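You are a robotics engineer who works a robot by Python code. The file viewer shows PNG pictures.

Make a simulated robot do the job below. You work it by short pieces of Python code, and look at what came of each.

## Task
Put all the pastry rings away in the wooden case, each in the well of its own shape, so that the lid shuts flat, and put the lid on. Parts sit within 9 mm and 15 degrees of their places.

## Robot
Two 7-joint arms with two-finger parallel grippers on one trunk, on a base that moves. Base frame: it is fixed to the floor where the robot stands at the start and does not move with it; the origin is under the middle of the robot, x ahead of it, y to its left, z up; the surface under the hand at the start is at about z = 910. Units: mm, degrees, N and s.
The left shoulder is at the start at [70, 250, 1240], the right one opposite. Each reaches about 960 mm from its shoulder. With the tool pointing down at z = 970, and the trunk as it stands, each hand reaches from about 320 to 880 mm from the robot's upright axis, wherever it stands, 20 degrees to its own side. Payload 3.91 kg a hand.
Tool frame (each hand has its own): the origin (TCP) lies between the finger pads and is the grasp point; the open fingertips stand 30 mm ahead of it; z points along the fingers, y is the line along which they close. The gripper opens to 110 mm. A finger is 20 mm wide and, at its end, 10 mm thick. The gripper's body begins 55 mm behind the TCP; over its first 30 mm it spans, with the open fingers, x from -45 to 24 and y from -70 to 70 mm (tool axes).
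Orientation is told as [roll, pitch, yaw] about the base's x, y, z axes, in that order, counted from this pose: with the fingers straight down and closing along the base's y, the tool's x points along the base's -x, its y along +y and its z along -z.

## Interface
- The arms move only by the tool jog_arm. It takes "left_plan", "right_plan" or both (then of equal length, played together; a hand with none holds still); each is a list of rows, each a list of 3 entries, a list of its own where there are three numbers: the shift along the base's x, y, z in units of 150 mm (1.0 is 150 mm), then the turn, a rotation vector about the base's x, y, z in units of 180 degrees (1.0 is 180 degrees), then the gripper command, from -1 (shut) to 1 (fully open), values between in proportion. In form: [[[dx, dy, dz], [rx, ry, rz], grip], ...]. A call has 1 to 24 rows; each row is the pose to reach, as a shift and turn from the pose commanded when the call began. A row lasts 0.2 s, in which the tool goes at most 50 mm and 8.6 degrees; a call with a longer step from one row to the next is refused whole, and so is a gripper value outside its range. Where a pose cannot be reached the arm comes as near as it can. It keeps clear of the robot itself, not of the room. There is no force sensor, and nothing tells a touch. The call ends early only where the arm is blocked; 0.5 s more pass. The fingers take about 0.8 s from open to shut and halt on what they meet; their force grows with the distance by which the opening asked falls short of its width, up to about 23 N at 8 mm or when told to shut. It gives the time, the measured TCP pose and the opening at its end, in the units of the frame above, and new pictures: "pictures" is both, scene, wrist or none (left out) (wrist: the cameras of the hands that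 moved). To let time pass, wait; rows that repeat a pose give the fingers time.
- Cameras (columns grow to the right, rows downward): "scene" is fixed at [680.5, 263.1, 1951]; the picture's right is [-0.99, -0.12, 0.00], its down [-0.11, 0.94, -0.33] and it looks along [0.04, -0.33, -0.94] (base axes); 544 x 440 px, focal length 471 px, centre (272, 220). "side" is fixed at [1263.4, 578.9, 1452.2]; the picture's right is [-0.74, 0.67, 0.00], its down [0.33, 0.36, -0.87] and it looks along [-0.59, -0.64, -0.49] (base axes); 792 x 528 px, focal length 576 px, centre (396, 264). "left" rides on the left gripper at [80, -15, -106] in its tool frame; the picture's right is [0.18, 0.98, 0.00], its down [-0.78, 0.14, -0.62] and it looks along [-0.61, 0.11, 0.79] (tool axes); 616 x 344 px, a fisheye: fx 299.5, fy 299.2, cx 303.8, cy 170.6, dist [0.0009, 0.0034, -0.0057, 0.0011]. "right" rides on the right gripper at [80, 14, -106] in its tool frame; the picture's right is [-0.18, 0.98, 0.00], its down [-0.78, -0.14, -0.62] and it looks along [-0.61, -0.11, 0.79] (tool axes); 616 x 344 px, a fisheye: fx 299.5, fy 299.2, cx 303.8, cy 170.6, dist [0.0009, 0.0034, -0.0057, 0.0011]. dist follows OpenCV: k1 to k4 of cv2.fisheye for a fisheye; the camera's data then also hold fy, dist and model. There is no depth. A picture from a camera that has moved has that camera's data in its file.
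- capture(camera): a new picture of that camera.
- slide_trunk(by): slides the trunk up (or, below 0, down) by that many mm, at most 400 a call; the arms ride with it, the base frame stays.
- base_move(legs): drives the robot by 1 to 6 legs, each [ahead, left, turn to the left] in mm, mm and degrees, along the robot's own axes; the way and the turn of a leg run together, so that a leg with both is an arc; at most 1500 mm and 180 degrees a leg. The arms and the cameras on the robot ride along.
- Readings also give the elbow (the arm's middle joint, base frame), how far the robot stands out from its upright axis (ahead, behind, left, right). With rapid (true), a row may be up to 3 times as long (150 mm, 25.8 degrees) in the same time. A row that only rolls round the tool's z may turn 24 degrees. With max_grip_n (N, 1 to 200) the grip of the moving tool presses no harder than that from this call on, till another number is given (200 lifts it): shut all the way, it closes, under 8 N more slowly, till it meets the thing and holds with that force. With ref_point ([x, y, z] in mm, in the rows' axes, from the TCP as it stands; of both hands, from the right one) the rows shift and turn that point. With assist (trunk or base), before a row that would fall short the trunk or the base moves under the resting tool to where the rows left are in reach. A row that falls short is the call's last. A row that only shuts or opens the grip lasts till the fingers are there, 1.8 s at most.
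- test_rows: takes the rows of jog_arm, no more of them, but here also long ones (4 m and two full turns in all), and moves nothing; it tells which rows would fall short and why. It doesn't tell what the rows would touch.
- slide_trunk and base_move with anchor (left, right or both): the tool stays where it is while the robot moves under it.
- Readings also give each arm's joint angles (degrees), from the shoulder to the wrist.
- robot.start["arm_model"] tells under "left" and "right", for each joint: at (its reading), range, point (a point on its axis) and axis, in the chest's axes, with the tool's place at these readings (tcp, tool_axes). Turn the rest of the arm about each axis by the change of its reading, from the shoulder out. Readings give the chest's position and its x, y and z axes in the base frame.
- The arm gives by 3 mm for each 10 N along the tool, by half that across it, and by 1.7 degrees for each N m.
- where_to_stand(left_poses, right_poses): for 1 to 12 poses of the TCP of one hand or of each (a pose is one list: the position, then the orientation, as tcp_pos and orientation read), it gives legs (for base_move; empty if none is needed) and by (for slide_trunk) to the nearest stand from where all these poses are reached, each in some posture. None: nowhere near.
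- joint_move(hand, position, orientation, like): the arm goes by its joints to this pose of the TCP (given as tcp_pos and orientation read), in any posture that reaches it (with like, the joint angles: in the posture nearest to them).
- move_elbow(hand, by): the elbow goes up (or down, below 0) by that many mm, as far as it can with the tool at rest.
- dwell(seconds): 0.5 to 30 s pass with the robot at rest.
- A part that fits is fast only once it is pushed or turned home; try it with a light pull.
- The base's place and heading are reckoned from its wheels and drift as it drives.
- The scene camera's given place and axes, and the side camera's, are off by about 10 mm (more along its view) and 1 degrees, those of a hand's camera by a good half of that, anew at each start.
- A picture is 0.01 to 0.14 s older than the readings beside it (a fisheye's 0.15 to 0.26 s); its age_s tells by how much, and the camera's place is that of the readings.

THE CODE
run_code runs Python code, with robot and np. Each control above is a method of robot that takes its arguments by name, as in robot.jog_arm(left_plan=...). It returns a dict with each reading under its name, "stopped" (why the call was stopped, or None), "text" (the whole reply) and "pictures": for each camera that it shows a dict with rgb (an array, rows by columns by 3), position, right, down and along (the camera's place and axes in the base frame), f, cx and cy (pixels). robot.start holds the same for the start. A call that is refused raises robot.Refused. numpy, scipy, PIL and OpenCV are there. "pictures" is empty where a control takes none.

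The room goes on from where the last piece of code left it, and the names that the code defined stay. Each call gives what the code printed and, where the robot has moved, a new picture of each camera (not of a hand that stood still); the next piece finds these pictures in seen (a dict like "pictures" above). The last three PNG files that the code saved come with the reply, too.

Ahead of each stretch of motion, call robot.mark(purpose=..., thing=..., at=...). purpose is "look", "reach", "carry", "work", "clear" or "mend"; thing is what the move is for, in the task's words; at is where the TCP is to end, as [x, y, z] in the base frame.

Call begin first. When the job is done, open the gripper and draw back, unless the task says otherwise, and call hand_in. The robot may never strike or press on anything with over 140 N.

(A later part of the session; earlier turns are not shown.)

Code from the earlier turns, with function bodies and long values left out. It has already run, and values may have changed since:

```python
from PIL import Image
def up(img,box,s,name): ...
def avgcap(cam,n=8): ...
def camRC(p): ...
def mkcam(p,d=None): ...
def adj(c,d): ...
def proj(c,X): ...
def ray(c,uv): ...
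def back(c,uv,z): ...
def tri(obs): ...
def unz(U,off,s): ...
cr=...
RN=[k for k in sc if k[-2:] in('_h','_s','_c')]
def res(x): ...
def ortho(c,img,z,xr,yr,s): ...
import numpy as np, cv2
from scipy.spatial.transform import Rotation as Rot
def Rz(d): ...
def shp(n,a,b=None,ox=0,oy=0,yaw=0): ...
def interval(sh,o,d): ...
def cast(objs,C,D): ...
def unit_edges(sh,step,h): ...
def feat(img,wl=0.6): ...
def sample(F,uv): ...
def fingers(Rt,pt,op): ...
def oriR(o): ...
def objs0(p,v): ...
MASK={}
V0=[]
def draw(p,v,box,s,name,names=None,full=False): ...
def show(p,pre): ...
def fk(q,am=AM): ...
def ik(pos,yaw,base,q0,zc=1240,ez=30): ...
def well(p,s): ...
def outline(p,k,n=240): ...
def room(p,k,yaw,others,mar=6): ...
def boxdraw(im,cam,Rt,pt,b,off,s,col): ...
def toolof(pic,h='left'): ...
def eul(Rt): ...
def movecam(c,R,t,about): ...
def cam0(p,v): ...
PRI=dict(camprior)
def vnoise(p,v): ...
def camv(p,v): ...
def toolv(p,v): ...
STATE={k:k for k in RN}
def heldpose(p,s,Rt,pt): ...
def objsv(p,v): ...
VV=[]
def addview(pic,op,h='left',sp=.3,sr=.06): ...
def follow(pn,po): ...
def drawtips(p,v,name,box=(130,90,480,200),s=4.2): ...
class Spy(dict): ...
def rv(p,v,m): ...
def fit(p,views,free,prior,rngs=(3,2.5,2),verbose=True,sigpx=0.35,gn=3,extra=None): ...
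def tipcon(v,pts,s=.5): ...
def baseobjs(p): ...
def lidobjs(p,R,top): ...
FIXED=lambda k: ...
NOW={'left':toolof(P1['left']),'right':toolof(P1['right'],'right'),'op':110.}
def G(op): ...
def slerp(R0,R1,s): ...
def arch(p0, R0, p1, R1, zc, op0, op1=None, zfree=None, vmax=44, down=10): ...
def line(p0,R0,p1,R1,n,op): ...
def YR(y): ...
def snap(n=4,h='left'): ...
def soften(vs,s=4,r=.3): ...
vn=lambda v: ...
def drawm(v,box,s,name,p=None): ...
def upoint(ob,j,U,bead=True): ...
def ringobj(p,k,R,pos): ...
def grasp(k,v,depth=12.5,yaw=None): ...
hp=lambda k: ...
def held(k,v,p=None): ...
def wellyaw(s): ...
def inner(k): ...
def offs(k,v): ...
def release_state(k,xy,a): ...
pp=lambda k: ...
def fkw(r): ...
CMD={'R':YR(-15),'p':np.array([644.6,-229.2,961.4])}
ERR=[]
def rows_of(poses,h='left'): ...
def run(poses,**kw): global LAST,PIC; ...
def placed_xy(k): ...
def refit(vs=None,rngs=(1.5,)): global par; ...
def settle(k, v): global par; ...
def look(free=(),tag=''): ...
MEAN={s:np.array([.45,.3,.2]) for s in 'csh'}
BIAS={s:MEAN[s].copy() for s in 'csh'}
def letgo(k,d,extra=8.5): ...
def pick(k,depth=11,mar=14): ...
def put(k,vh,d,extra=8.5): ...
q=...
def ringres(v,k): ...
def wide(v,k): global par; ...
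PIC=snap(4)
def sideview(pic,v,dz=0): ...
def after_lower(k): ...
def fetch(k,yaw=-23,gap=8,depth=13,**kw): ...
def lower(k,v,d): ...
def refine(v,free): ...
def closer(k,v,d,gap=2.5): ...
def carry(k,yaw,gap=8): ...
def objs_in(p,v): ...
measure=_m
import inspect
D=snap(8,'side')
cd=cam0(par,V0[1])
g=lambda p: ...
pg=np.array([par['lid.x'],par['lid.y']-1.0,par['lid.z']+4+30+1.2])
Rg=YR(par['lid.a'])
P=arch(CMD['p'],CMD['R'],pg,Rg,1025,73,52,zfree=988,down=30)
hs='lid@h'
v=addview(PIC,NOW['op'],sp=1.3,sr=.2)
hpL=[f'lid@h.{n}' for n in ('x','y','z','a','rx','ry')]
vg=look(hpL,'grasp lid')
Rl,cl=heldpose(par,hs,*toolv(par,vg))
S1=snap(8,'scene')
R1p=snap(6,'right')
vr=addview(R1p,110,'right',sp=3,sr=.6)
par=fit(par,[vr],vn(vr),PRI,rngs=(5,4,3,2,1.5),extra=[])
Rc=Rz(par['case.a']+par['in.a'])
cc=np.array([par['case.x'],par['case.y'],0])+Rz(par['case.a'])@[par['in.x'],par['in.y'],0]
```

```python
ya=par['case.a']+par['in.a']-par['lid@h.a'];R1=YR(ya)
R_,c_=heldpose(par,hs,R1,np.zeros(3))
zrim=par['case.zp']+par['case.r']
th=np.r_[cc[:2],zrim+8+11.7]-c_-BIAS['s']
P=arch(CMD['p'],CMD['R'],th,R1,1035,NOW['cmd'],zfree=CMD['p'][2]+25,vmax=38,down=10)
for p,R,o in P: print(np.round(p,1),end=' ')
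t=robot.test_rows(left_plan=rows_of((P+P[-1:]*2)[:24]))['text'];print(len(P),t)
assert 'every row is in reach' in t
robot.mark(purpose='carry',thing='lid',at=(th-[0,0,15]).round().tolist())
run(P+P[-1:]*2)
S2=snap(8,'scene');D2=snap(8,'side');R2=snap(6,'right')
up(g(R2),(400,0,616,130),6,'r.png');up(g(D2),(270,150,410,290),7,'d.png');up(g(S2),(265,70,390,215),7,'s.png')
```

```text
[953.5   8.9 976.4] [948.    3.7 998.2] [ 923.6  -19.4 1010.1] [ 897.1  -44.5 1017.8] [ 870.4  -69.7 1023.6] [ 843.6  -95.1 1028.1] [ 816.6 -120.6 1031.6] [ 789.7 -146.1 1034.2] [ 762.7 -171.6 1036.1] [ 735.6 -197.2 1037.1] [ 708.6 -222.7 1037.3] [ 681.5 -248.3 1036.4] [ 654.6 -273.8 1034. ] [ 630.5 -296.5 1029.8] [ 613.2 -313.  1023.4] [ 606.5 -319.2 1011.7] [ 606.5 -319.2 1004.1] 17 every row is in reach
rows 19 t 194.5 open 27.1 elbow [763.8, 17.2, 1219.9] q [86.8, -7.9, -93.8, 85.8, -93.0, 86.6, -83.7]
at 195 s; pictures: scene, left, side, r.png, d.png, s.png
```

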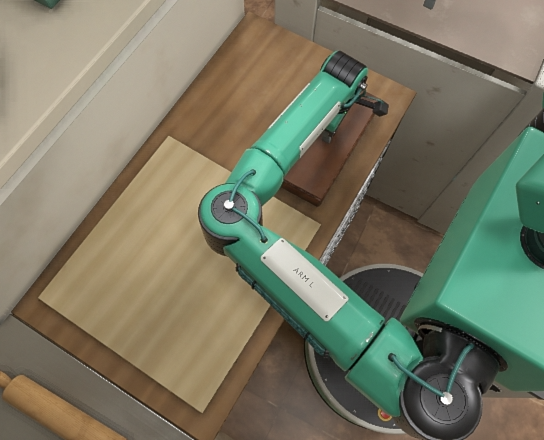

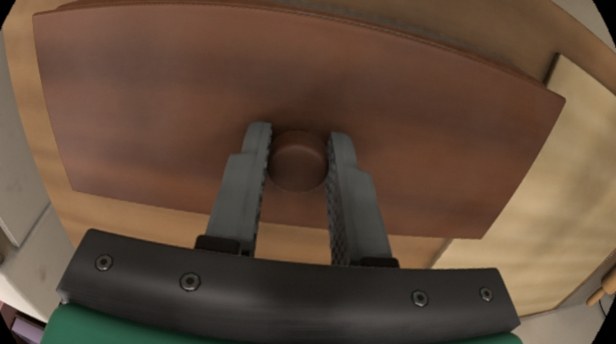

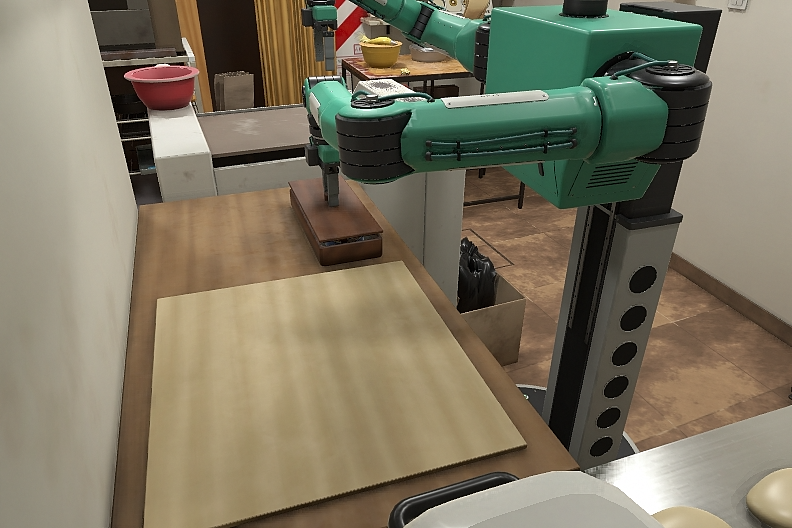

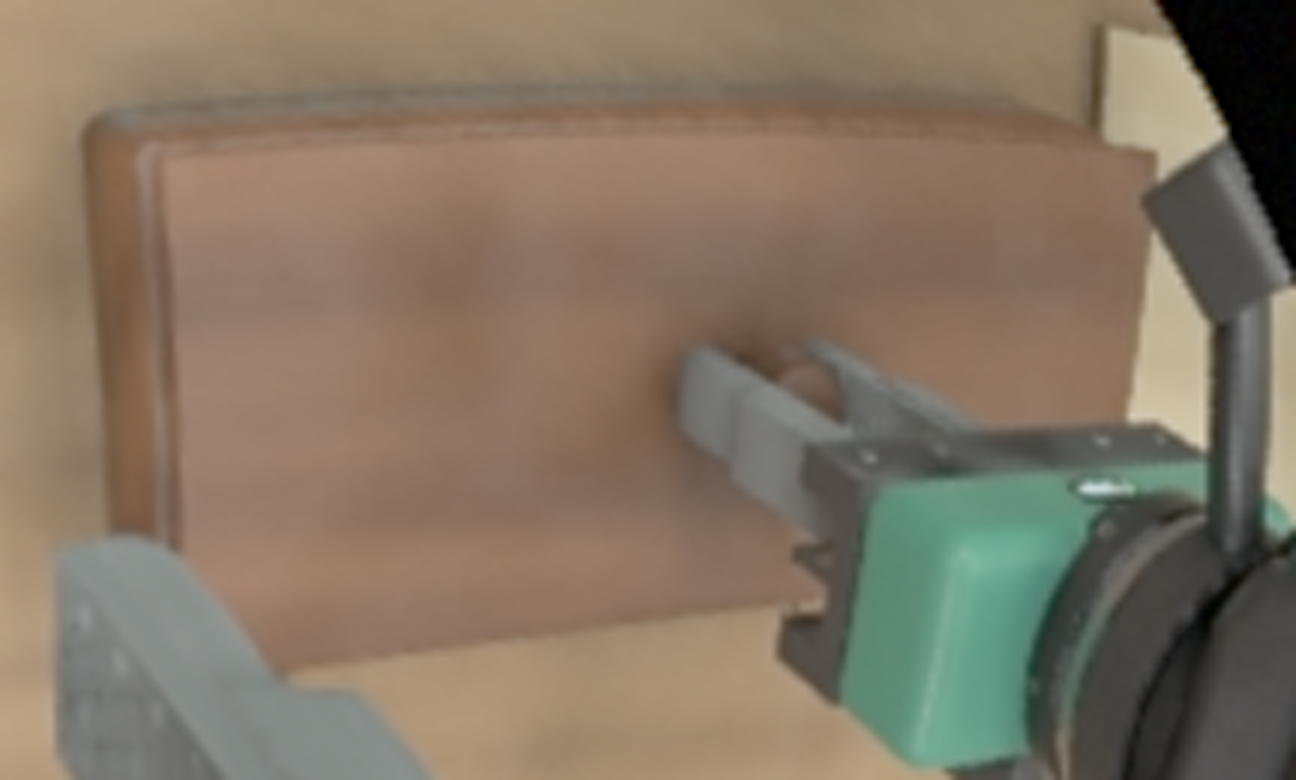

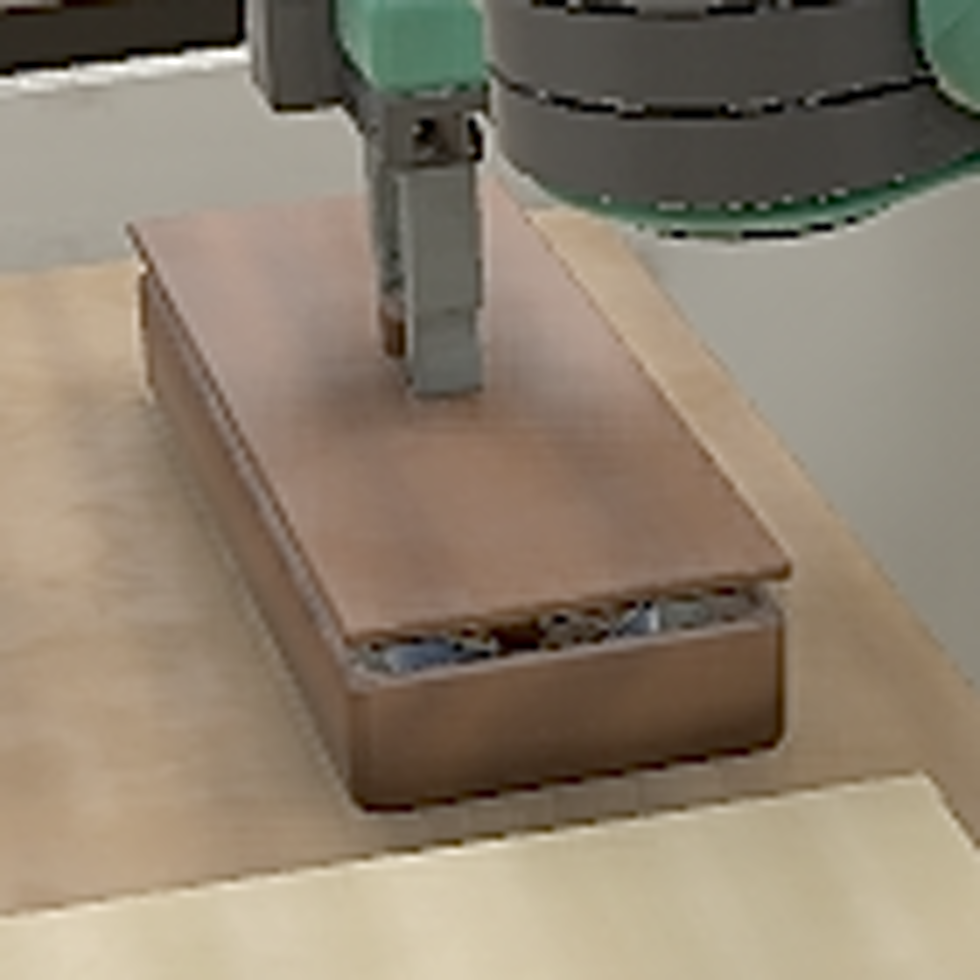

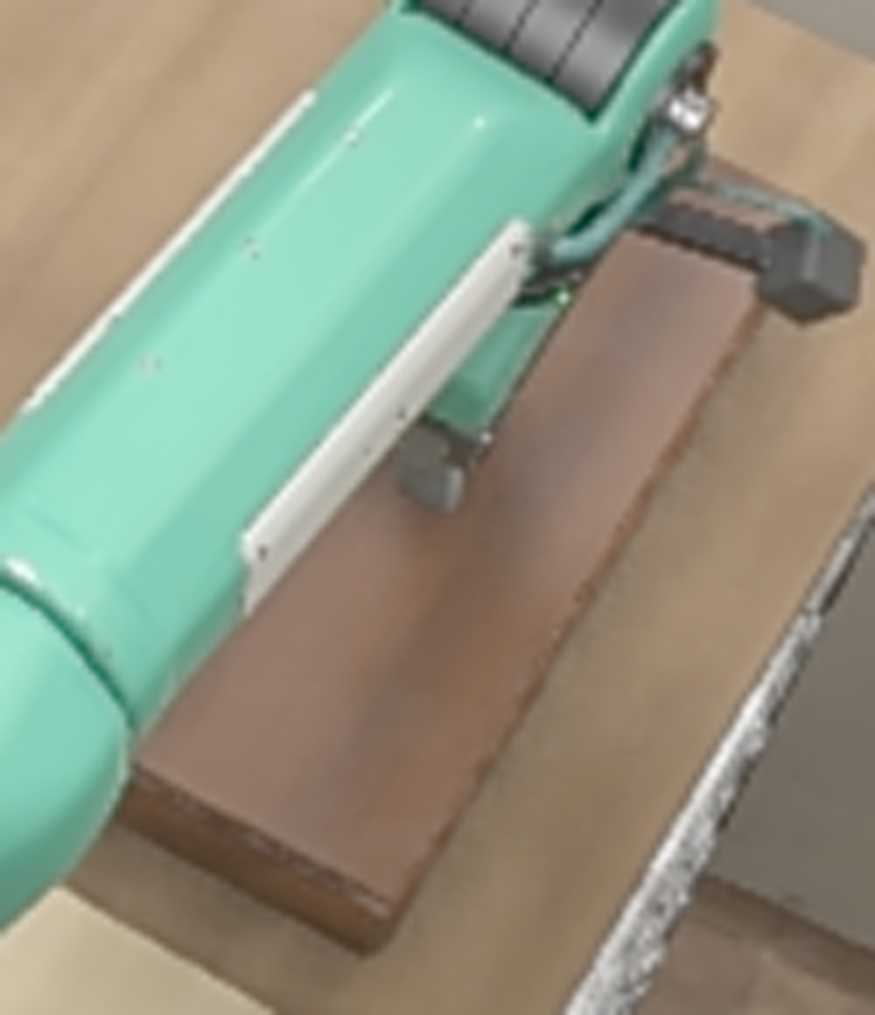

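```python
b0={k:par[k] for k in hpL}
for k in hpL: PRI[k]=(par[k],PRI[k][1])
vh=addview(PIC,NOW['op'],sp=1.3,sr=.2);vh['w']=2;vh['tag']='hover lid';vh['names']=['brd','lid'];vh['ow']={'brd':1,'lid':1}
for j in range(3): m=.6*(CMD['p'][j]+BIAS['s'][j]-vh['tool'][1][j]);par[f"{vh['id']}.n{j}"]=m;PRI[f"{vh['id']}.n{j}"]=(m,1.)
par=fit(par,[vh],vn(vh)+hpL,PRI,rngs=(4,3,2,1.5),extra=[])
print({k:round(par[k]-b0[k],2) for k in hpL})
def lidrel(p,v):
    Rl,cl=heldpose(p,hs,*toolv(p,v));return Rc.T@(cl-cc),Rot.from_matrix(Rc.T@Rl).as_euler('xyz',degrees=True)
print('left only',np.round(lidrel(par,vh),2),'true-cmd',np.round(toolv(par,vh)[1]-CMD['p'],2),'read-cmd',np.round(vh['tool'][1]-CMD['p'],2))
drawm(vh,(0,0,616,344),2,'m.png')
w=dict(vr);w['img']=g(R2);w['objs']=lambda p,v:objsv(p,vh)
draw(par,w,(400,0,616,130),6,'r.png',names=['case','lid','brd','knob'])
w=sideview(D2,vh);draw(par,w,(270,150,410,290),7,'d.png',names=['case','lid','brd','knob'])
print(np.round(toolof(R2,'right')[1]-toolof(R1p,'right')[1],2))
```

```text
v84 n=137 med=0.15
{'lid@h.x': np.float64(0.13), 'lid@h.y': np.float64(0.13), 'lid@h.z': np.float64(0.09), 'lid@h.a': np.float64(-0.05), 'lid@h.rx': np.float64(-0.09), 'lid@h.ry': np.float64(-0.02)}
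left only [[-1.8000e-01  8.1000e-01  9.6773e+02]
 [ 1.0000e-01 -1.9000e-01 -4.0000e-02]] true-cmd [ 0.24  1.26 -2.57] read-cmd [-0.89  2.79 -2.93]
[-0.11 -0.49 -0.22]
at 195 s; pictures: m.png, r.png, d.png
```

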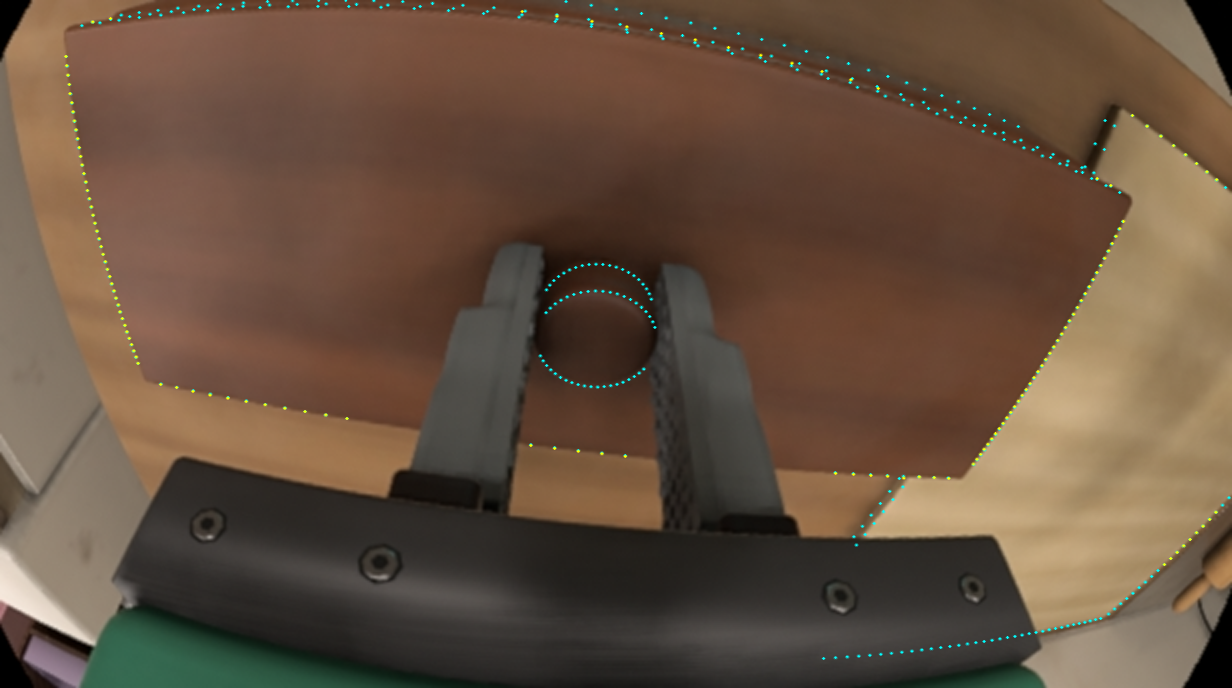

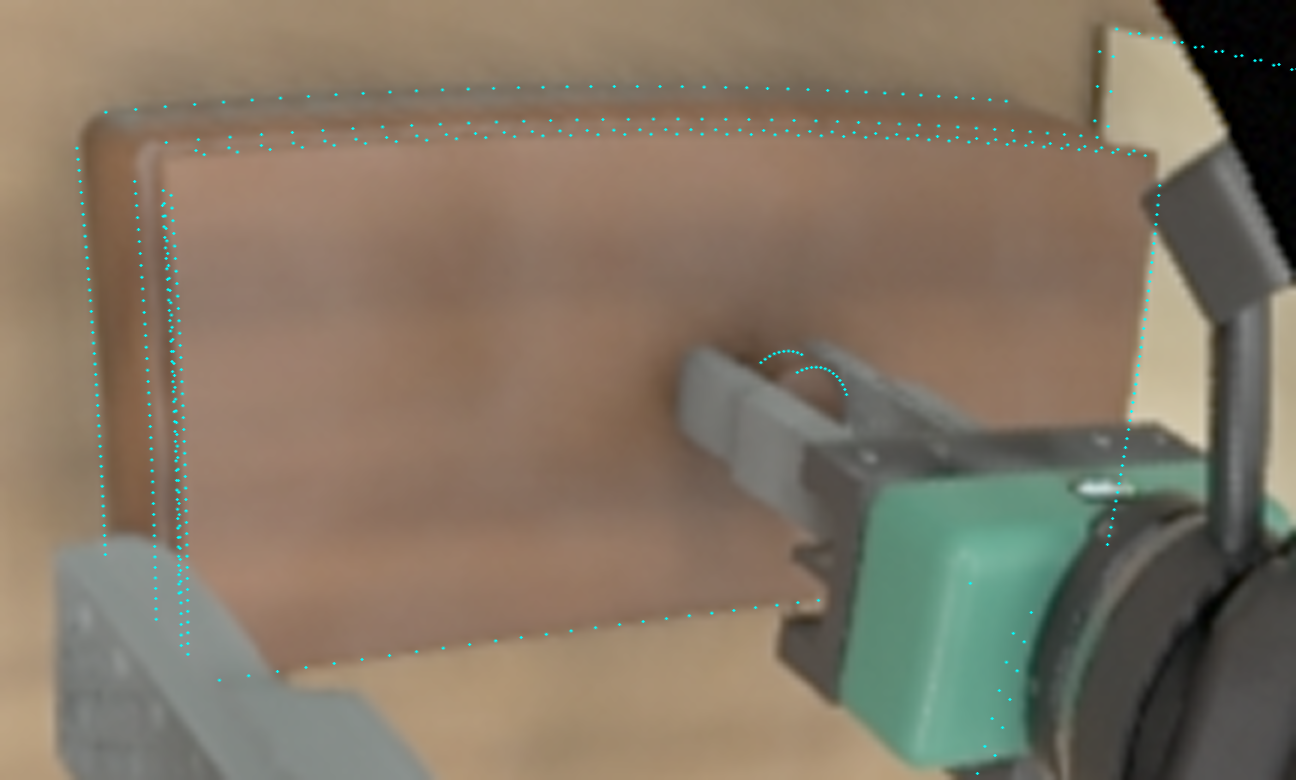

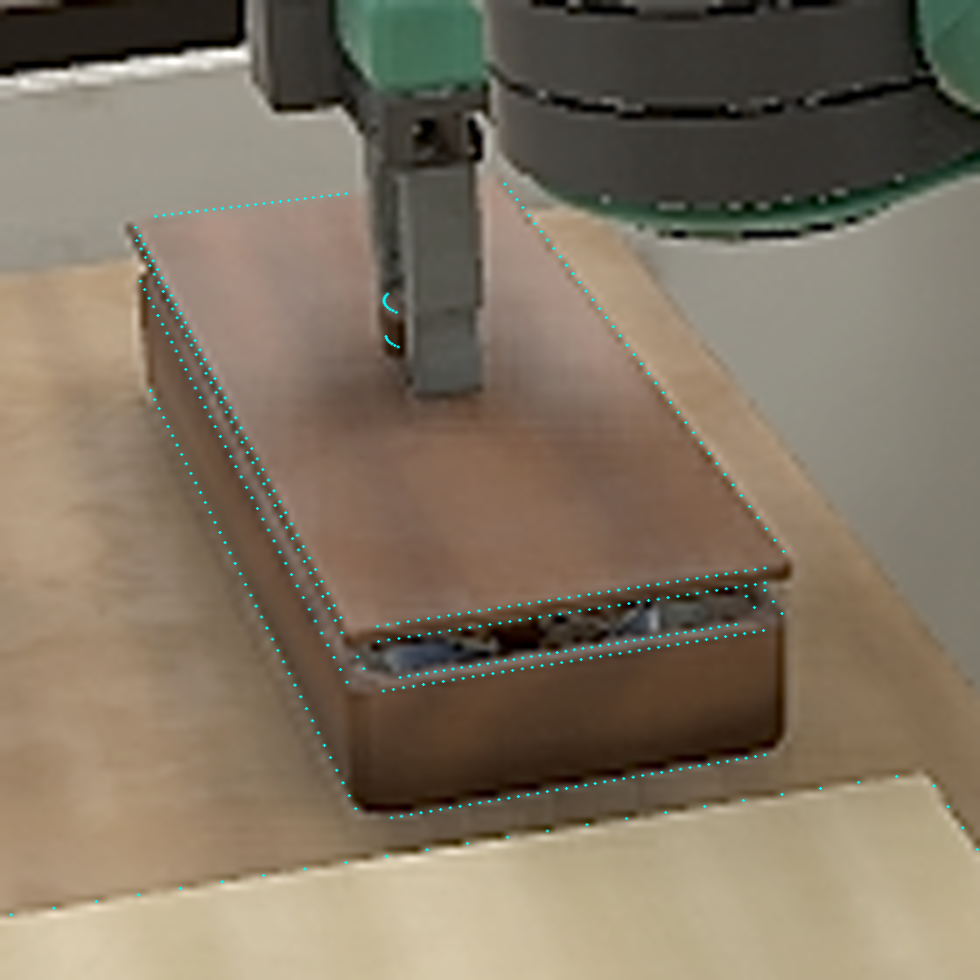

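```python
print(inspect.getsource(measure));print(MASK['right'].dtype,MASK['right'].shape,MASK['right'].mean(), V0[1].keys())
```

```text
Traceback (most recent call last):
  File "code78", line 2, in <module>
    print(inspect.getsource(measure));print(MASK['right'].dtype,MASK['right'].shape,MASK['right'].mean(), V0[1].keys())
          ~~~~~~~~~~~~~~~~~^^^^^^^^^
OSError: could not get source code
at 195 s; pictures: none, as the robot has not moved
```

```python
print(MASK['right'].dtype,MASK['right'].shape,MASK['right'].mean(),MASK['right'][330,300],MASK['right'][50,500])
def edge_off(pic,cam,A,B,n=40,rng=3.5,sign=0):
    # sub-pixel offset (px) of the image edge from the projected segment A-B, along the normal
    X=np.linspace(A,B,n);u=proj(cam,X);t=np.gradient(u,axis=0);t/=np.linalg.norm(t,axis=1)[:,None];nn=np.c_[t[:,1],-t[:,0]]
    s=np.arange(-rng,rng+.01,.1);pts=u[:,None]+nn[:,None]*s[None,:,None]
    im=cv2.remap(pic['flt'].astype(np.float32),pts[...,0].astype(np.float32),pts[...,1].astype(np.float32),cv2.INTER_CUBIC).mean(0)
    return s,im,nn.mean(0),u.mean(0)
import matplotlib; matplotlib.use('Agg'); import matplotlib.pyplot as plt
Rl,cl=heldpose(par,hs,*toolv(par,vh));W,L=par['lid.W']/2,par['lid.L']/2
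q=lambda x,y,z=0:cl+Rl@[x,y,z]
cr=camv(par,vr);cd=cam0(par,V0[1]);cs=cam0(par,V0[0])
E=[('R far side',R2,cr,q(W,-120),q(W,-20)),('R +y end',R2,cr,q(-20,L),q(0,L)),('R -y end',R2,cr,q(-45,-L),q(20,-L)),('R near side',R2,cr,q(-W,-120),q(-W,120)),
   ('D robot side',D2,cd,q(-W,-60),q(-W,140)),('D -y end',D2,cd,q(55,-L),q(0,-L)),('D +y end',D2,cd,q(50,L),q(-50,L)),('D far side',D2,cd,q(W,-130),q(W,130))]
fig,ax=plt.subplots(2,4,figsize=(16,8))
for a,(nm,pic,cam,A,B) in zip(ax.flat,E):
    s,im,nn,u=edge_off(pic,cam,A,B);m=(A+B)/2
    J=[(proj(cam,(m+Rc@d)[None])[0]-proj(cam,m[None])[0])@nn for d in np.eye(3)]
    for c,col in zip(im.T,'rgb'): a.plot(s,c,col)
    a.grid();a.set_title(f'{nm} J={np.round(J,2)}')
plt.tight_layout();plt.savefig('e.png',dpi=80)
```

```text
uint8 (344, 616) 0.5965720326185443 0 1
Traceback (most recent call last):
  File "code79", line 9, in <module>
    import matplotlib; matplotlib.use('Agg'); import matplotlib.pyplot as plt
    ^^^^^^^^^^^^^^^^^
ModuleNotFoundError: No module named 'matplotlib'
at 195 s; pictures: none, as the robot has not moved
```

```python
def lid_edges(Rl,cl,R2,D2,cr):
    W,L=par['lid.W']/2,par['lid.L']/2;q=lambda x,y,z=0:cl+Rl@[x,y,z];cd=cam0(par,V0[1])
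    E=[('R far side',R2,cr,q(W,-120),q(W,-20)),('R +y end',R2,cr,q(-15,L),q(15,L)),('R +y end b',R2,cr,q(-60,L),q(-50,L)),('R -y end',R2,cr,q(-45,-L),q(20,-L)),('R near side',R2,cr,q(-W,-120),q(-W,120)),
       ('D robot side',D2,cd,q(-W,-60),q(-W,140)),('D -y end',D2,cd,q(55,-L),q(0,-L)),('D +y end',D2,cd,q(50,L),q(-50,L)),('D far side',D2,cd,q(W,-130),q(W,130))]
    for nm,pic,cam,A,B in E:
        s,im,nn,u=edge_off(pic,cam,A,B);m=(A+B)/2
        J=[(proj(cam,(m+Rc@d)[None])[0]-proj(cam,m[None])[0])@nn for d in np.eye(3)]
        gr=np.linalg.norm(np.gradient(im,axis=0),axis=1);i=np.argmax(gr[10:-10])+10
        print(f'{nm:14s} off {s[i]:+.2f} px  J(px/mm) {np.round(J,2)}',np.round(im.mean(1)[5:-5:5]).astype(int))
Rl,cl=heldpose(par,hs,*toolv(par,vh));cr=camv(par,vr)
lid_edges(Rl,cl,R2,D2,cr)
print('reference: lid on the board in the side camera')
W,L=par['lid.W']/2,par['lid.L']/2;q=lambda x,y,z=0:np.array([par['lid.x'],par['lid.y'],par['lid.z']])+Rz(par['lid.a'])@[x,y,z]
for nm,A,B in(('robot side',q(-W,-60),q(-W,140)),('-y end',q(55,-L),q(0,-L)),('+y end',q(50,L),q(-50,L)),('far side',q(W,-130),q(W,130))):
    s,im,nn,u=edge_off(D,cam0(par,V0[1]),A,B);gr=np.linalg.norm(np.gradient(im,axis=0),axis=1);i=np.argmax(gr[10:-10])+10;print(nm,round(s[i],2))
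print('board edges in right view, before/after')
Rb=Rz(par['brd.a']);cb=np.array([par['brd.x'],par['brd.y'],par['zb']]);qb=lambda x,y:cb+Rb@[x,y,0];bw,bl=par['brd.W']/2,par['brd.L']/2
a=R1p['flt'].mean(2).astype(np.float32);b=R2['flt'].mean(2).astype(np.float32)
for box in((300,20,380,200),(405,10,428,80),(420,8,570,19)):
    x0,y0,x1,y1=box;wm=np.eye(2,3,dtype=np.float32)
    try: _,wm=cv2.findTransformECC(a[y0:y1,x0:x1].copy(),b[y0:y1,x0:x1].copy(),wm,cv2.MOTION_TRANSLATION,(3,50,1e-5),None,1);print(box,wm[:,2].round(2))
    except Exception as e: print(box,'fail')
```

```text
R far side     off -0.40 px  J(px/mm) [-0.6   0.   -0.35] [99 98 98 96 92 85 77 72 70 71 72 73 74]
R +y end       off -0.50 px  J(px/mm) [-0.    0.34  0.42] [ 71  69  68  71  83 108 133 145 146 145 143 142 142]
R +y end b     off -0.50 px  J(px/mm) [-0.    0.34  0.43] [65 61 58 56 60 72 82 80 71 62 55 48 43]
R -y end       off -0.70 px  J(px/mm) [-0.    0.72  0.27] [59 54 52 55 63 73 81 84 85 84 84 84 84]
R near side    off -0.10 px  J(px/mm) [-0.7  -0.   -0.16] [81 81 81 81 80 78 74 70 69 69 68 64 60]
D robot side   off +0.10 px  J(px/mm) [-0.41 -0.    0.26] [ 90  90  90  89  81  79  98 121 124 117 113 112 112]
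D -y end       off -0.20 px  J(px/mm) [-0.   -0.16  0.41] [115 115 116 115 115 115 117 118 118 118 118 118 118]
D +y end       off -0.40 px  J(px/mm) [-0.   -0.25  0.48] [22 21 30 34 36 47 63 74 78 77 74 73 73]
D far side     off -0.10 px  J(px/mm) [-0.46  0.    0.18] [ 60  70  79  70  51  54  82 103 104  99  97  97  97]
reference: lid on the board in the side camera
robot side 0.0
-y end -0.1
+y end 0.0
far side -0.1
board edges in right view, before/after
(300, 20, 380, 200) [ 0.18 -0.11]
(405, 10, 428, 80) [0.38 0.15]
(420, 8, 570, 19) [-0.83  0.86]
at 195 s; pictures: none, as the robot has not moved
```

```python
p0=CMD['p'].copy();R0=CMD['R'];e=Rc@[0.0,-0.3,0]
pl=[(p0+e*f+[0,0,-z],R0,NOW['cmd']) for z,f in((3,.7),(6.5,1),(9.5,1),(12,1),(13.8,1),(14.8,1))]
robot.mark(purpose='carry',thing='lid',at=pl[-1][0].round().tolist())
run(pl)
S3=snap(8,'scene');D3=snap(8,'side');R3=snap(6,'right')
b1={k:par[k] for k in hpL}
def lidlook(tag):
    global par
    v=addview(PIC,NOW['op'],sp=1.3,sr=.2);v['w']=2;v['tag']=tag;v['names']=['brd','lid'];v['ow']={'brd':1,'lid':1}
    for j in range(3): m=.6*(CMD['p'][j]+BIAS['s'][j]-v['tool'][1][j]);par[f"{v['id']}.n{j}"]=m;PRI[f"{v['id']}.n{j}"]=(m,1.5)
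    par=fit(par,[v],vn(v)+hpL,PRI,rngs=(4,3,2,1.5),extra=[])
    print('in hand, change',{k:round(float(par[k]-b1[k]),2) for k in hpL})
    print('lid rel case',np.round(lidrel(par,v),2).tolist(),'true-cmd',np.round(toolv(par,v)[1]-CMD['p'],2),'read-cmd',np.round(v['tool'][1]-CMD['p'],2));return v
v3=lidlook('low lid')
lid_edges(*heldpose(par,hs,*toolv(par,v3)),R3,D3,cr)
up(g(R3),(400,0,616,130),6,'r.png');up(g(D3),(270,150,410,290),7,'d.png')
```

```text
rows 6 t 195.8 open 27.1 elbow [766.8, 18.7, 1210.6] q [86.0, -8.1, -94.6, 85.3, -93.8, 85.7, -83.9]
v85 n=135 med=0.10
in hand, change {'lid@h.x': 0.72, 'lid@h.y': -0.21, 'lid@h.z': -0.11, 'lid@h.a': 0.04, 'lid@h.rx': -0.04, 'lid@h.ry': 0.22}
lid rel case [[1.01, 0.2, 954.63], [0.02, -0.11, 0.1]] true-cmd [ 0.57  1.03 -0.77] read-cmd [-0.35  2.21  1.2 ]
R far side     off -0.80 px  J(px/mm) [-0.59 -0.   -0.33] [86 85 83 81 77 73 69 68 68 69 71 71 72]
R +y end       off +0.20 px  J(px/mm) [-0.    0.34  0.41] [ 69  68  67  66  68  78  98 121 134 135 133 132 131]
R +y end b     off -2.20 px  J(px/mm) [-0.    0.35  0.42] [49 46 43 41 38 36 35 34 33 32 31 31 31]
R -y end       off -0.50 px  J(px/mm) [-0.    0.7   0.25] [55 55 55 56 59 66 75 81 83 83 83 82 82]
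R near side    off +0.10 px  J(px/mm) [-0.68 -0.   -0.16] [78 78 79 79 79 77 73 68 65 63 61 59 57]
D robot side   off +0.80 px  J(px/mm) [-0.41 -0.    0.25] [ 91  91  92  92  91  88  80  84 108 123 120 115 114]
D -y end       off +1.10 px  J(px/mm) [-0.   -0.16  0.41] [113 113 114 114 114 114 114 113 115 117 118 118 118]
D +y end       off -1.30 px  J(px/mm) [-0.   -0.25  0.47] [41 58 71 59 33 20 27 44 63 75 78 76 74]
D far side     off +0.70 px  J(px/mm) [-0.46 -0.    0.17] [ 64  60  55  52  51  50  52  70  95 105 101  97  97]
at 196 s; pictures: scene, left, side, r.png, d.png
```

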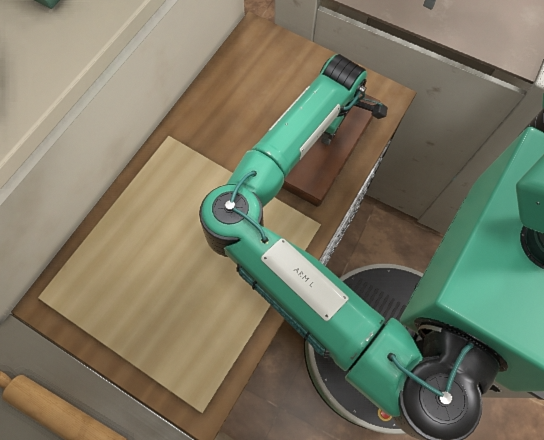

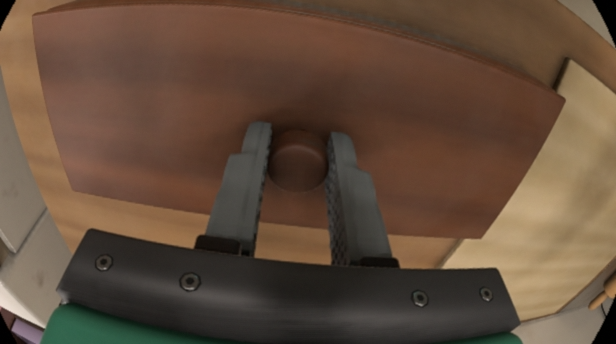

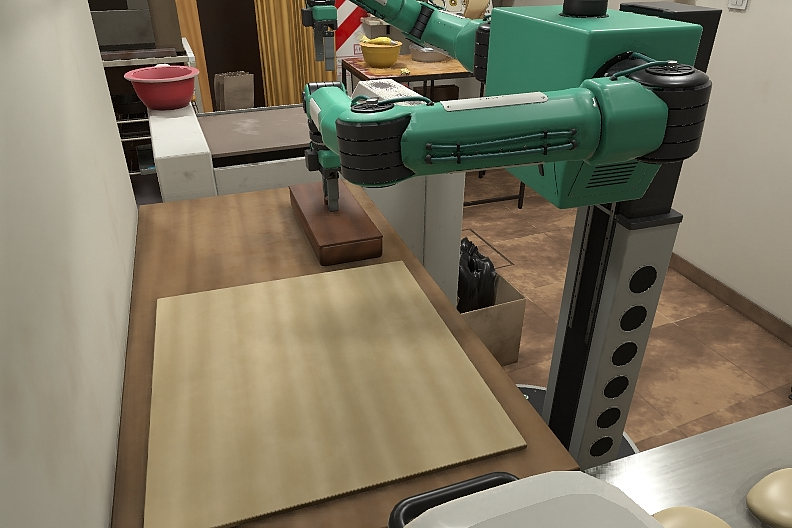

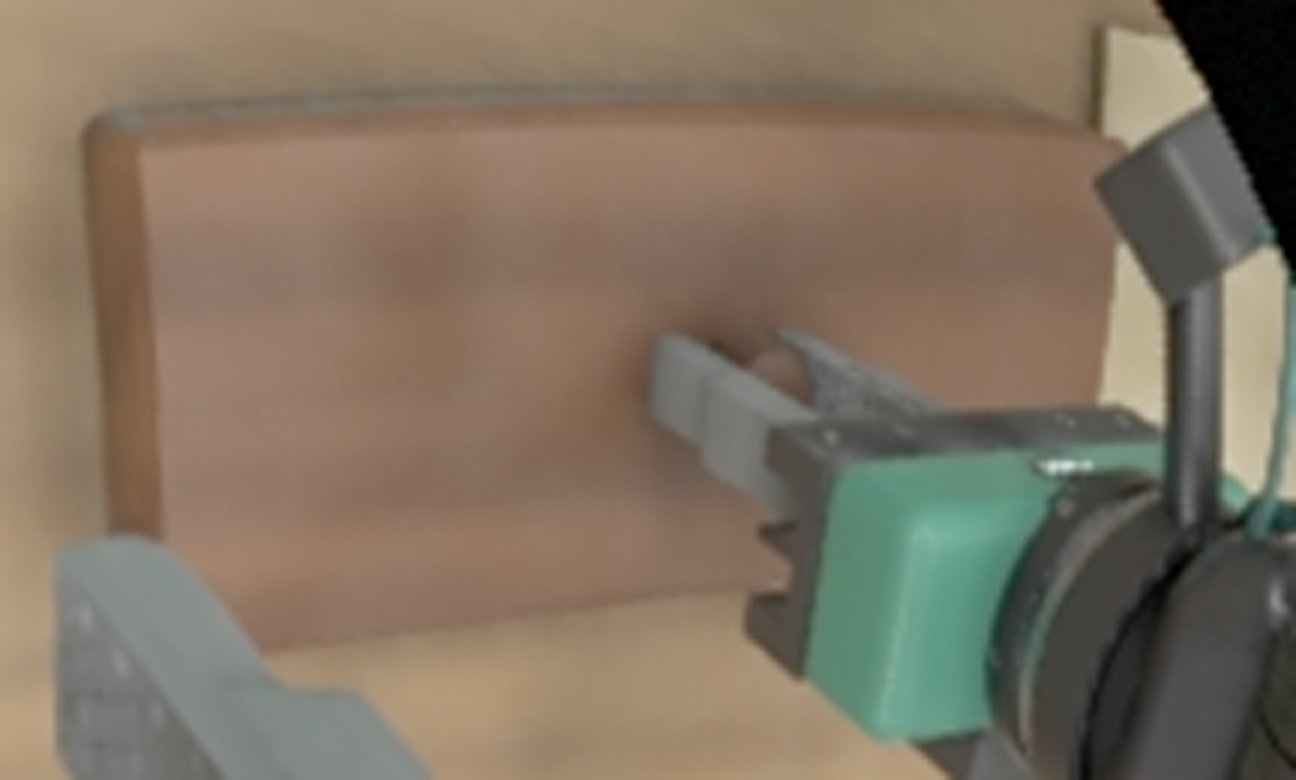

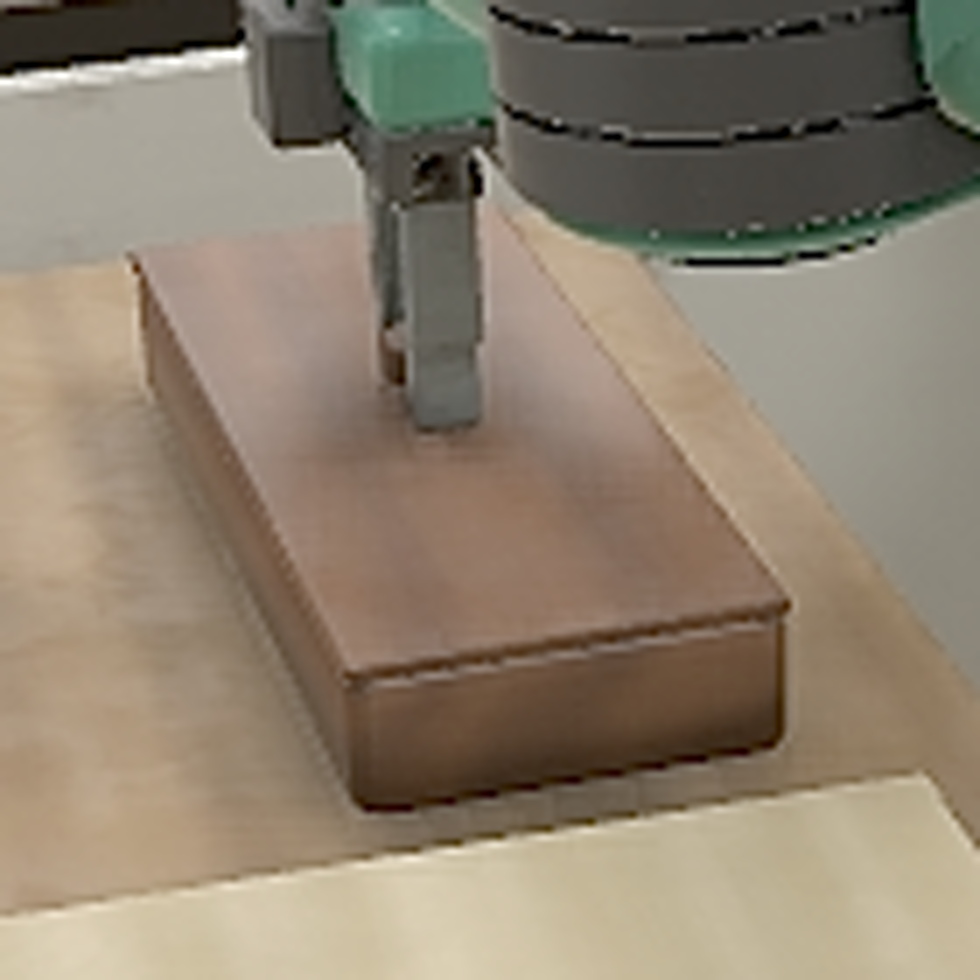

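```python
p0=CMD['p'].copy()
pl=[(p0+[0,0,-z],R0,NOW['cmd']) for z in(1.8,3.2,4,4)]
robot.mark(purpose='work',thing='lid',at=pl[-1][0].round().tolist())
run(pl)
S4=snap(8,'scene');D4=snap(8,'side');R4=snap(6,'right')
v4=lidlook('press lid')
lid_edges(*heldpose(par,hs,*toolv(par,v4)),R4,D4,cr)
up(g(R4),(400,0,616,130),6,'r.png');up(g(D4),(270,150,410,290),7,'d.png')
```

```text
rows 4 t 196.7 open 27.1 elbow [764.0, 17.5, 1211.3] q [86.0, -8.1, -94.7, 85.1, -93.8, 85.7, -84.0]
v86 n=117 med=0.06
in hand, change {'lid@h.x': 0.63, 'lid@h.y': -0.06, 'lid@h.z': -0.1, 'lid@h.a': -0.04, 'lid@h.rx': -0.11, 'lid@h.ry': 0.27}
lid rel case [[0.73, 0.59, 952.87], [0.08, -0.15, 0.05]] true-cmd [0.41 1.27 1.45] read-cmd [-0.54  2.31  5.19]
R far side     off -1.60 px  J(px/mm) [-0.59 -0.   -0.33] [84 82 78 74 70 68 68 69 70 71 72 72 73]
R +y end       off +0.70 px  J(px/mm) [-0.    0.34  0.41] [ 69  69  69  68  67  67  75  93 118 133 137 135 133]
R +y end b     off -2.50 px  J(px/mm) [-0.    0.35  0.42] [55 51 48 44 42 39 38 36 36 34 32 30 30]
R -y end       off -0.10 px  J(px/mm) [-0.    0.7   0.25] [54 55 55 55 57 61 69 77 82 83 83 83 83]
R near side    off -0.50 px  J(px/mm) [-0.68 -0.   -0.16] [78 79 79 79 77 72 68 64 62 60 58 57 57]
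D robot side   off +1.30 px  J(px/mm) [-0.41 -0.    0.25] [ 90  90  91  91  91  90  85  78  87 112 124 120 115]
D -y end       off +1.90 px  J(px/mm) [-0.   -0.17  0.41] [112 113 113 113 114 114 115 114 113 114 116 118 118]
D +y end       off -0.40 px  J(px/mm) [-0.   -0.25  0.47] [41 38 45 63 69 50 27 21 31 51 68 77 78]
D far side     off +0.90 px  J(px/mm) [-0.46 -0.    0.17] [ 64  60  55  51  50  50  50  59  84 103 104  99  97]
at 197 s; pictures: scene, side, r.png, d.png
```

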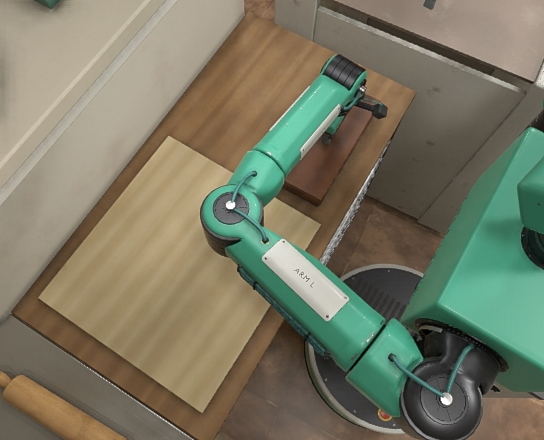

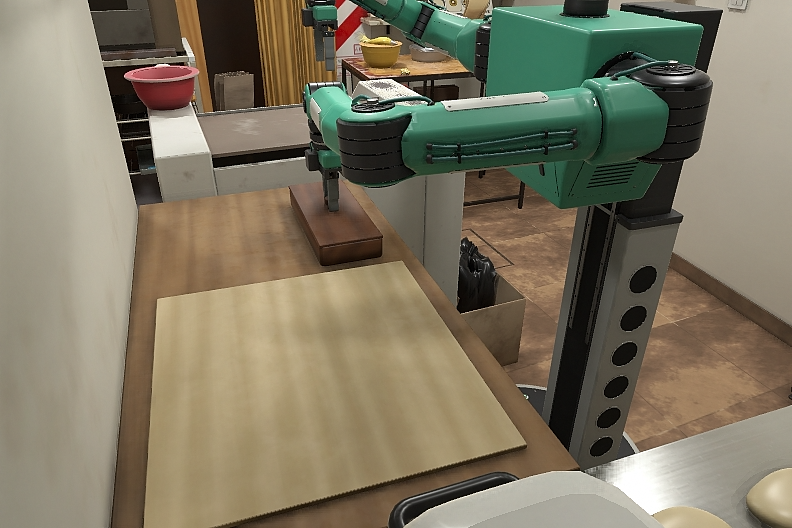

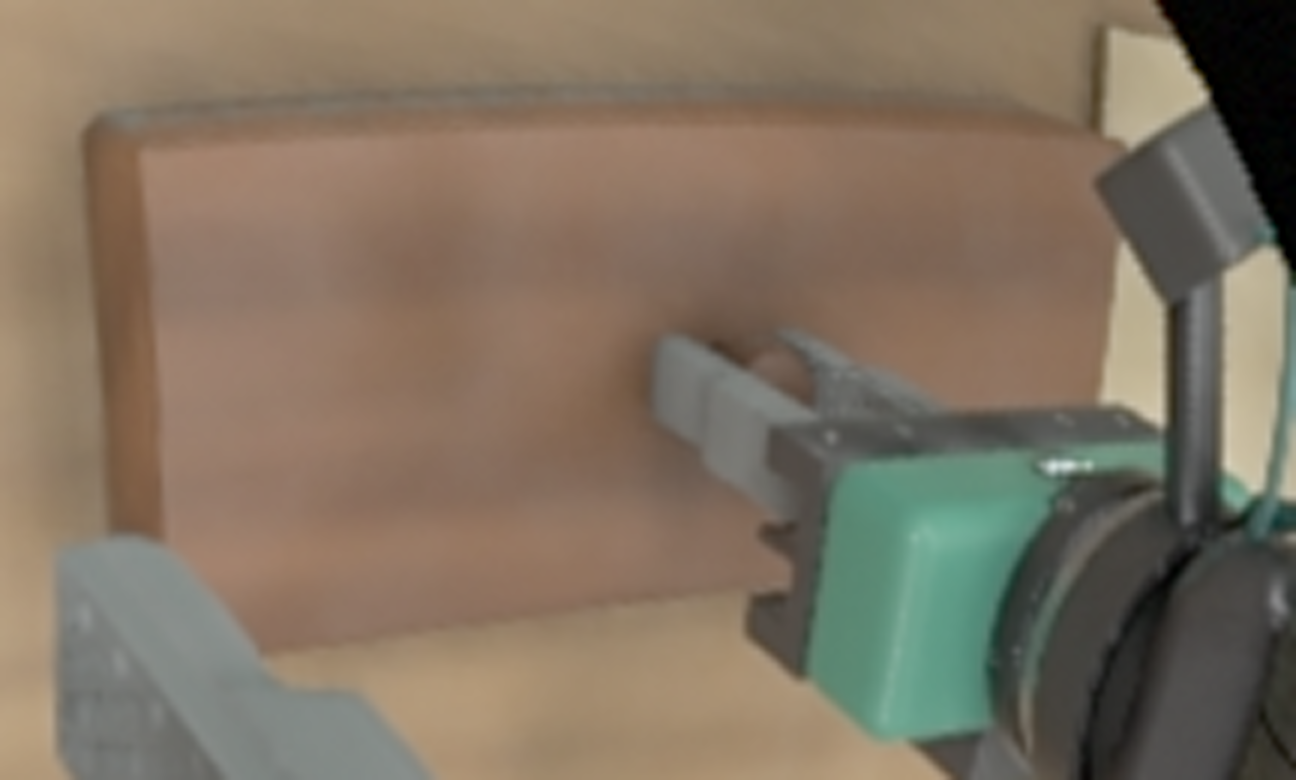

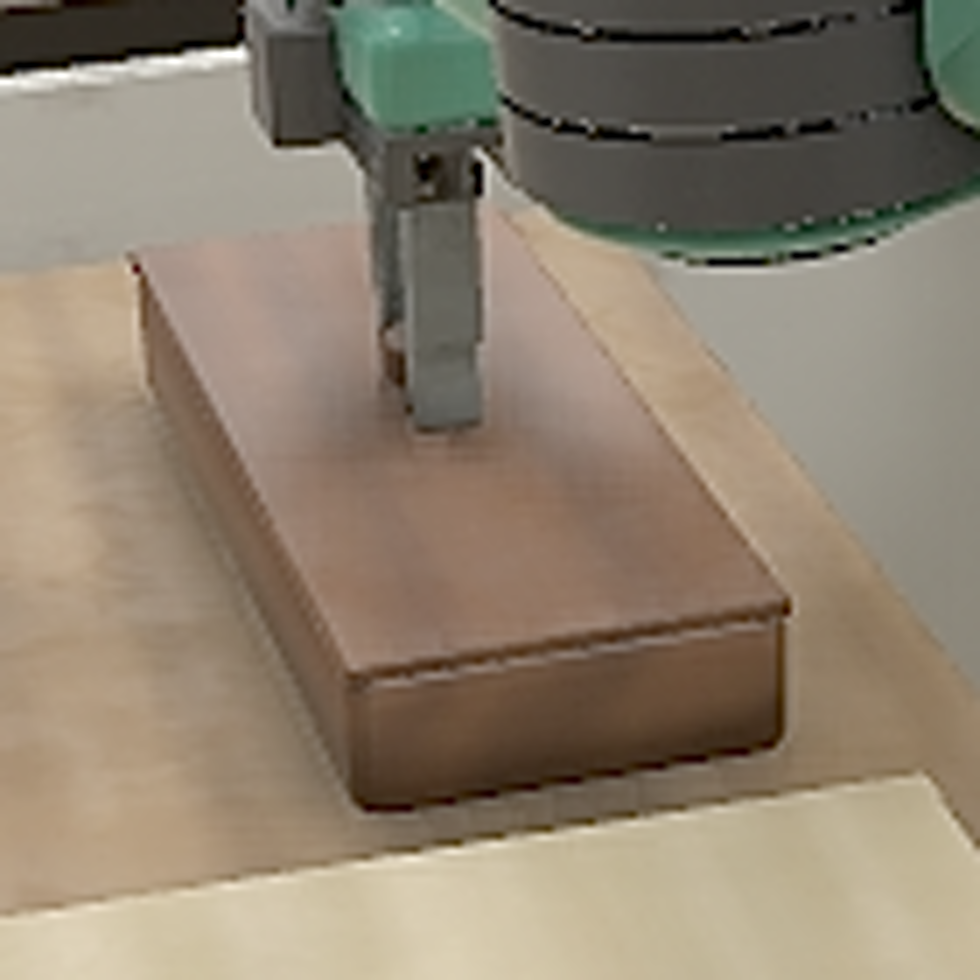

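```python
cd=cam0(par,V0[1])
def prof(pic,cam,A,B,zs,n=60):
    X=np.linspace(A,B,n)[:,None,:]+np.array([0,0,1.])*zs[None,:,None];u=proj(cam,X.reshape(-1,3)).reshape(n,len(zs),2).astype(np.float32)
    return cv2.remap(pic['flt'].astype(np.float32),u[...,0],u[...,1],cv2.INTER_CUBIC).mean(0)
def plot(curves,zs,name,title=''):
    im=np.full((600,1300,3),255,np.uint8);X=lambda z:int(50+(z-zs[0])/(zs[-1]-zs[0])*1200)
    for z in range(int(zs[0]),int(zs[-1])+1):
        cv2.line(im,(X(z),0),(X(z),570),(225,225,225) if z%5 else (160,160,160),1)
        if z%5==0: cv2.putText(im,str(z),(X(z)-18,592),0,.55,(0,0,0),1)
    for i,(nm,c,col) in enumerate(curves):
        cv2.polylines(im,[np.int32(np.c_[[X(z) for z in zs],570-c*4])],False,col,2,cv2.LINE_AA);cv2.putText(im,nm,(60,25+22*i),0,.6,col,2)
    cv2.putText(im,title,(600,25),0,.7,(0,0,0),2);Image.fromarray(im).save(name)
zs=np.arange(900,976,.2);qc=lambda x,y:cc+Rc@[x,y,0]
ql=lambda x,y:np.array([par['lid.x'],par['lid.y'],par['lid.z']-955.])+Rz(par['lid.a'])@[x,y,0]
Lh=par['lid.L']/2;Wh=par['lid.W']/2
cur=[(nm,prof(p,cd,qc(-45,Lh),qc(45,Lh),zs).mean(1),col) for nm,p,col in(('open',D,(0,150,0)),('hover',D2,(0,0,255)),('low',D3,(255,160,0)),('pressed',D4,(255,0,0)))]
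cur.append(('lid on board, top at 955',prof(D,cd,ql(-45,Lh),ql(45,Lh),zs).mean(1),(0,0,0)))
plot(cur,zs,'e.png','near end')
cur=[(nm,prof(p,cd,qc(Wh,-120),qc(Wh,120),zs).mean(1),col) for nm,p,col in(('open',D,(0,150,0)),('hover',D2,(0,0,255)),('low',D3,(255,160,0)),('pressed',D4,(255,0,0)))]
plot(cur,zs,'f.png','wall side')
a=np.hstack([cv2.resize(g(p)[225:272,310:390],None,fx=8,fy=8,interpolation=cv2.INTER_CUBIC) for p in(D,D4)]);Image.fromarray(a).save('d.png')
print(Rc.T@(np.r_[placed_xy('blue_c'),0]-cc),PRI['blue_c.d'],Rc.T@(np.r_[placed_xy('green_h'),0]-cc),PRI['green_h.d'])
```

```text
[-2.84511230e-02  9.74277858e+01  0.00000000e+00] (74, 0.2) [  0.67847906 -96.6036696    0.        ] (66, 0.2)
at 197 s; pictures: e.png, f.png, d.png
```

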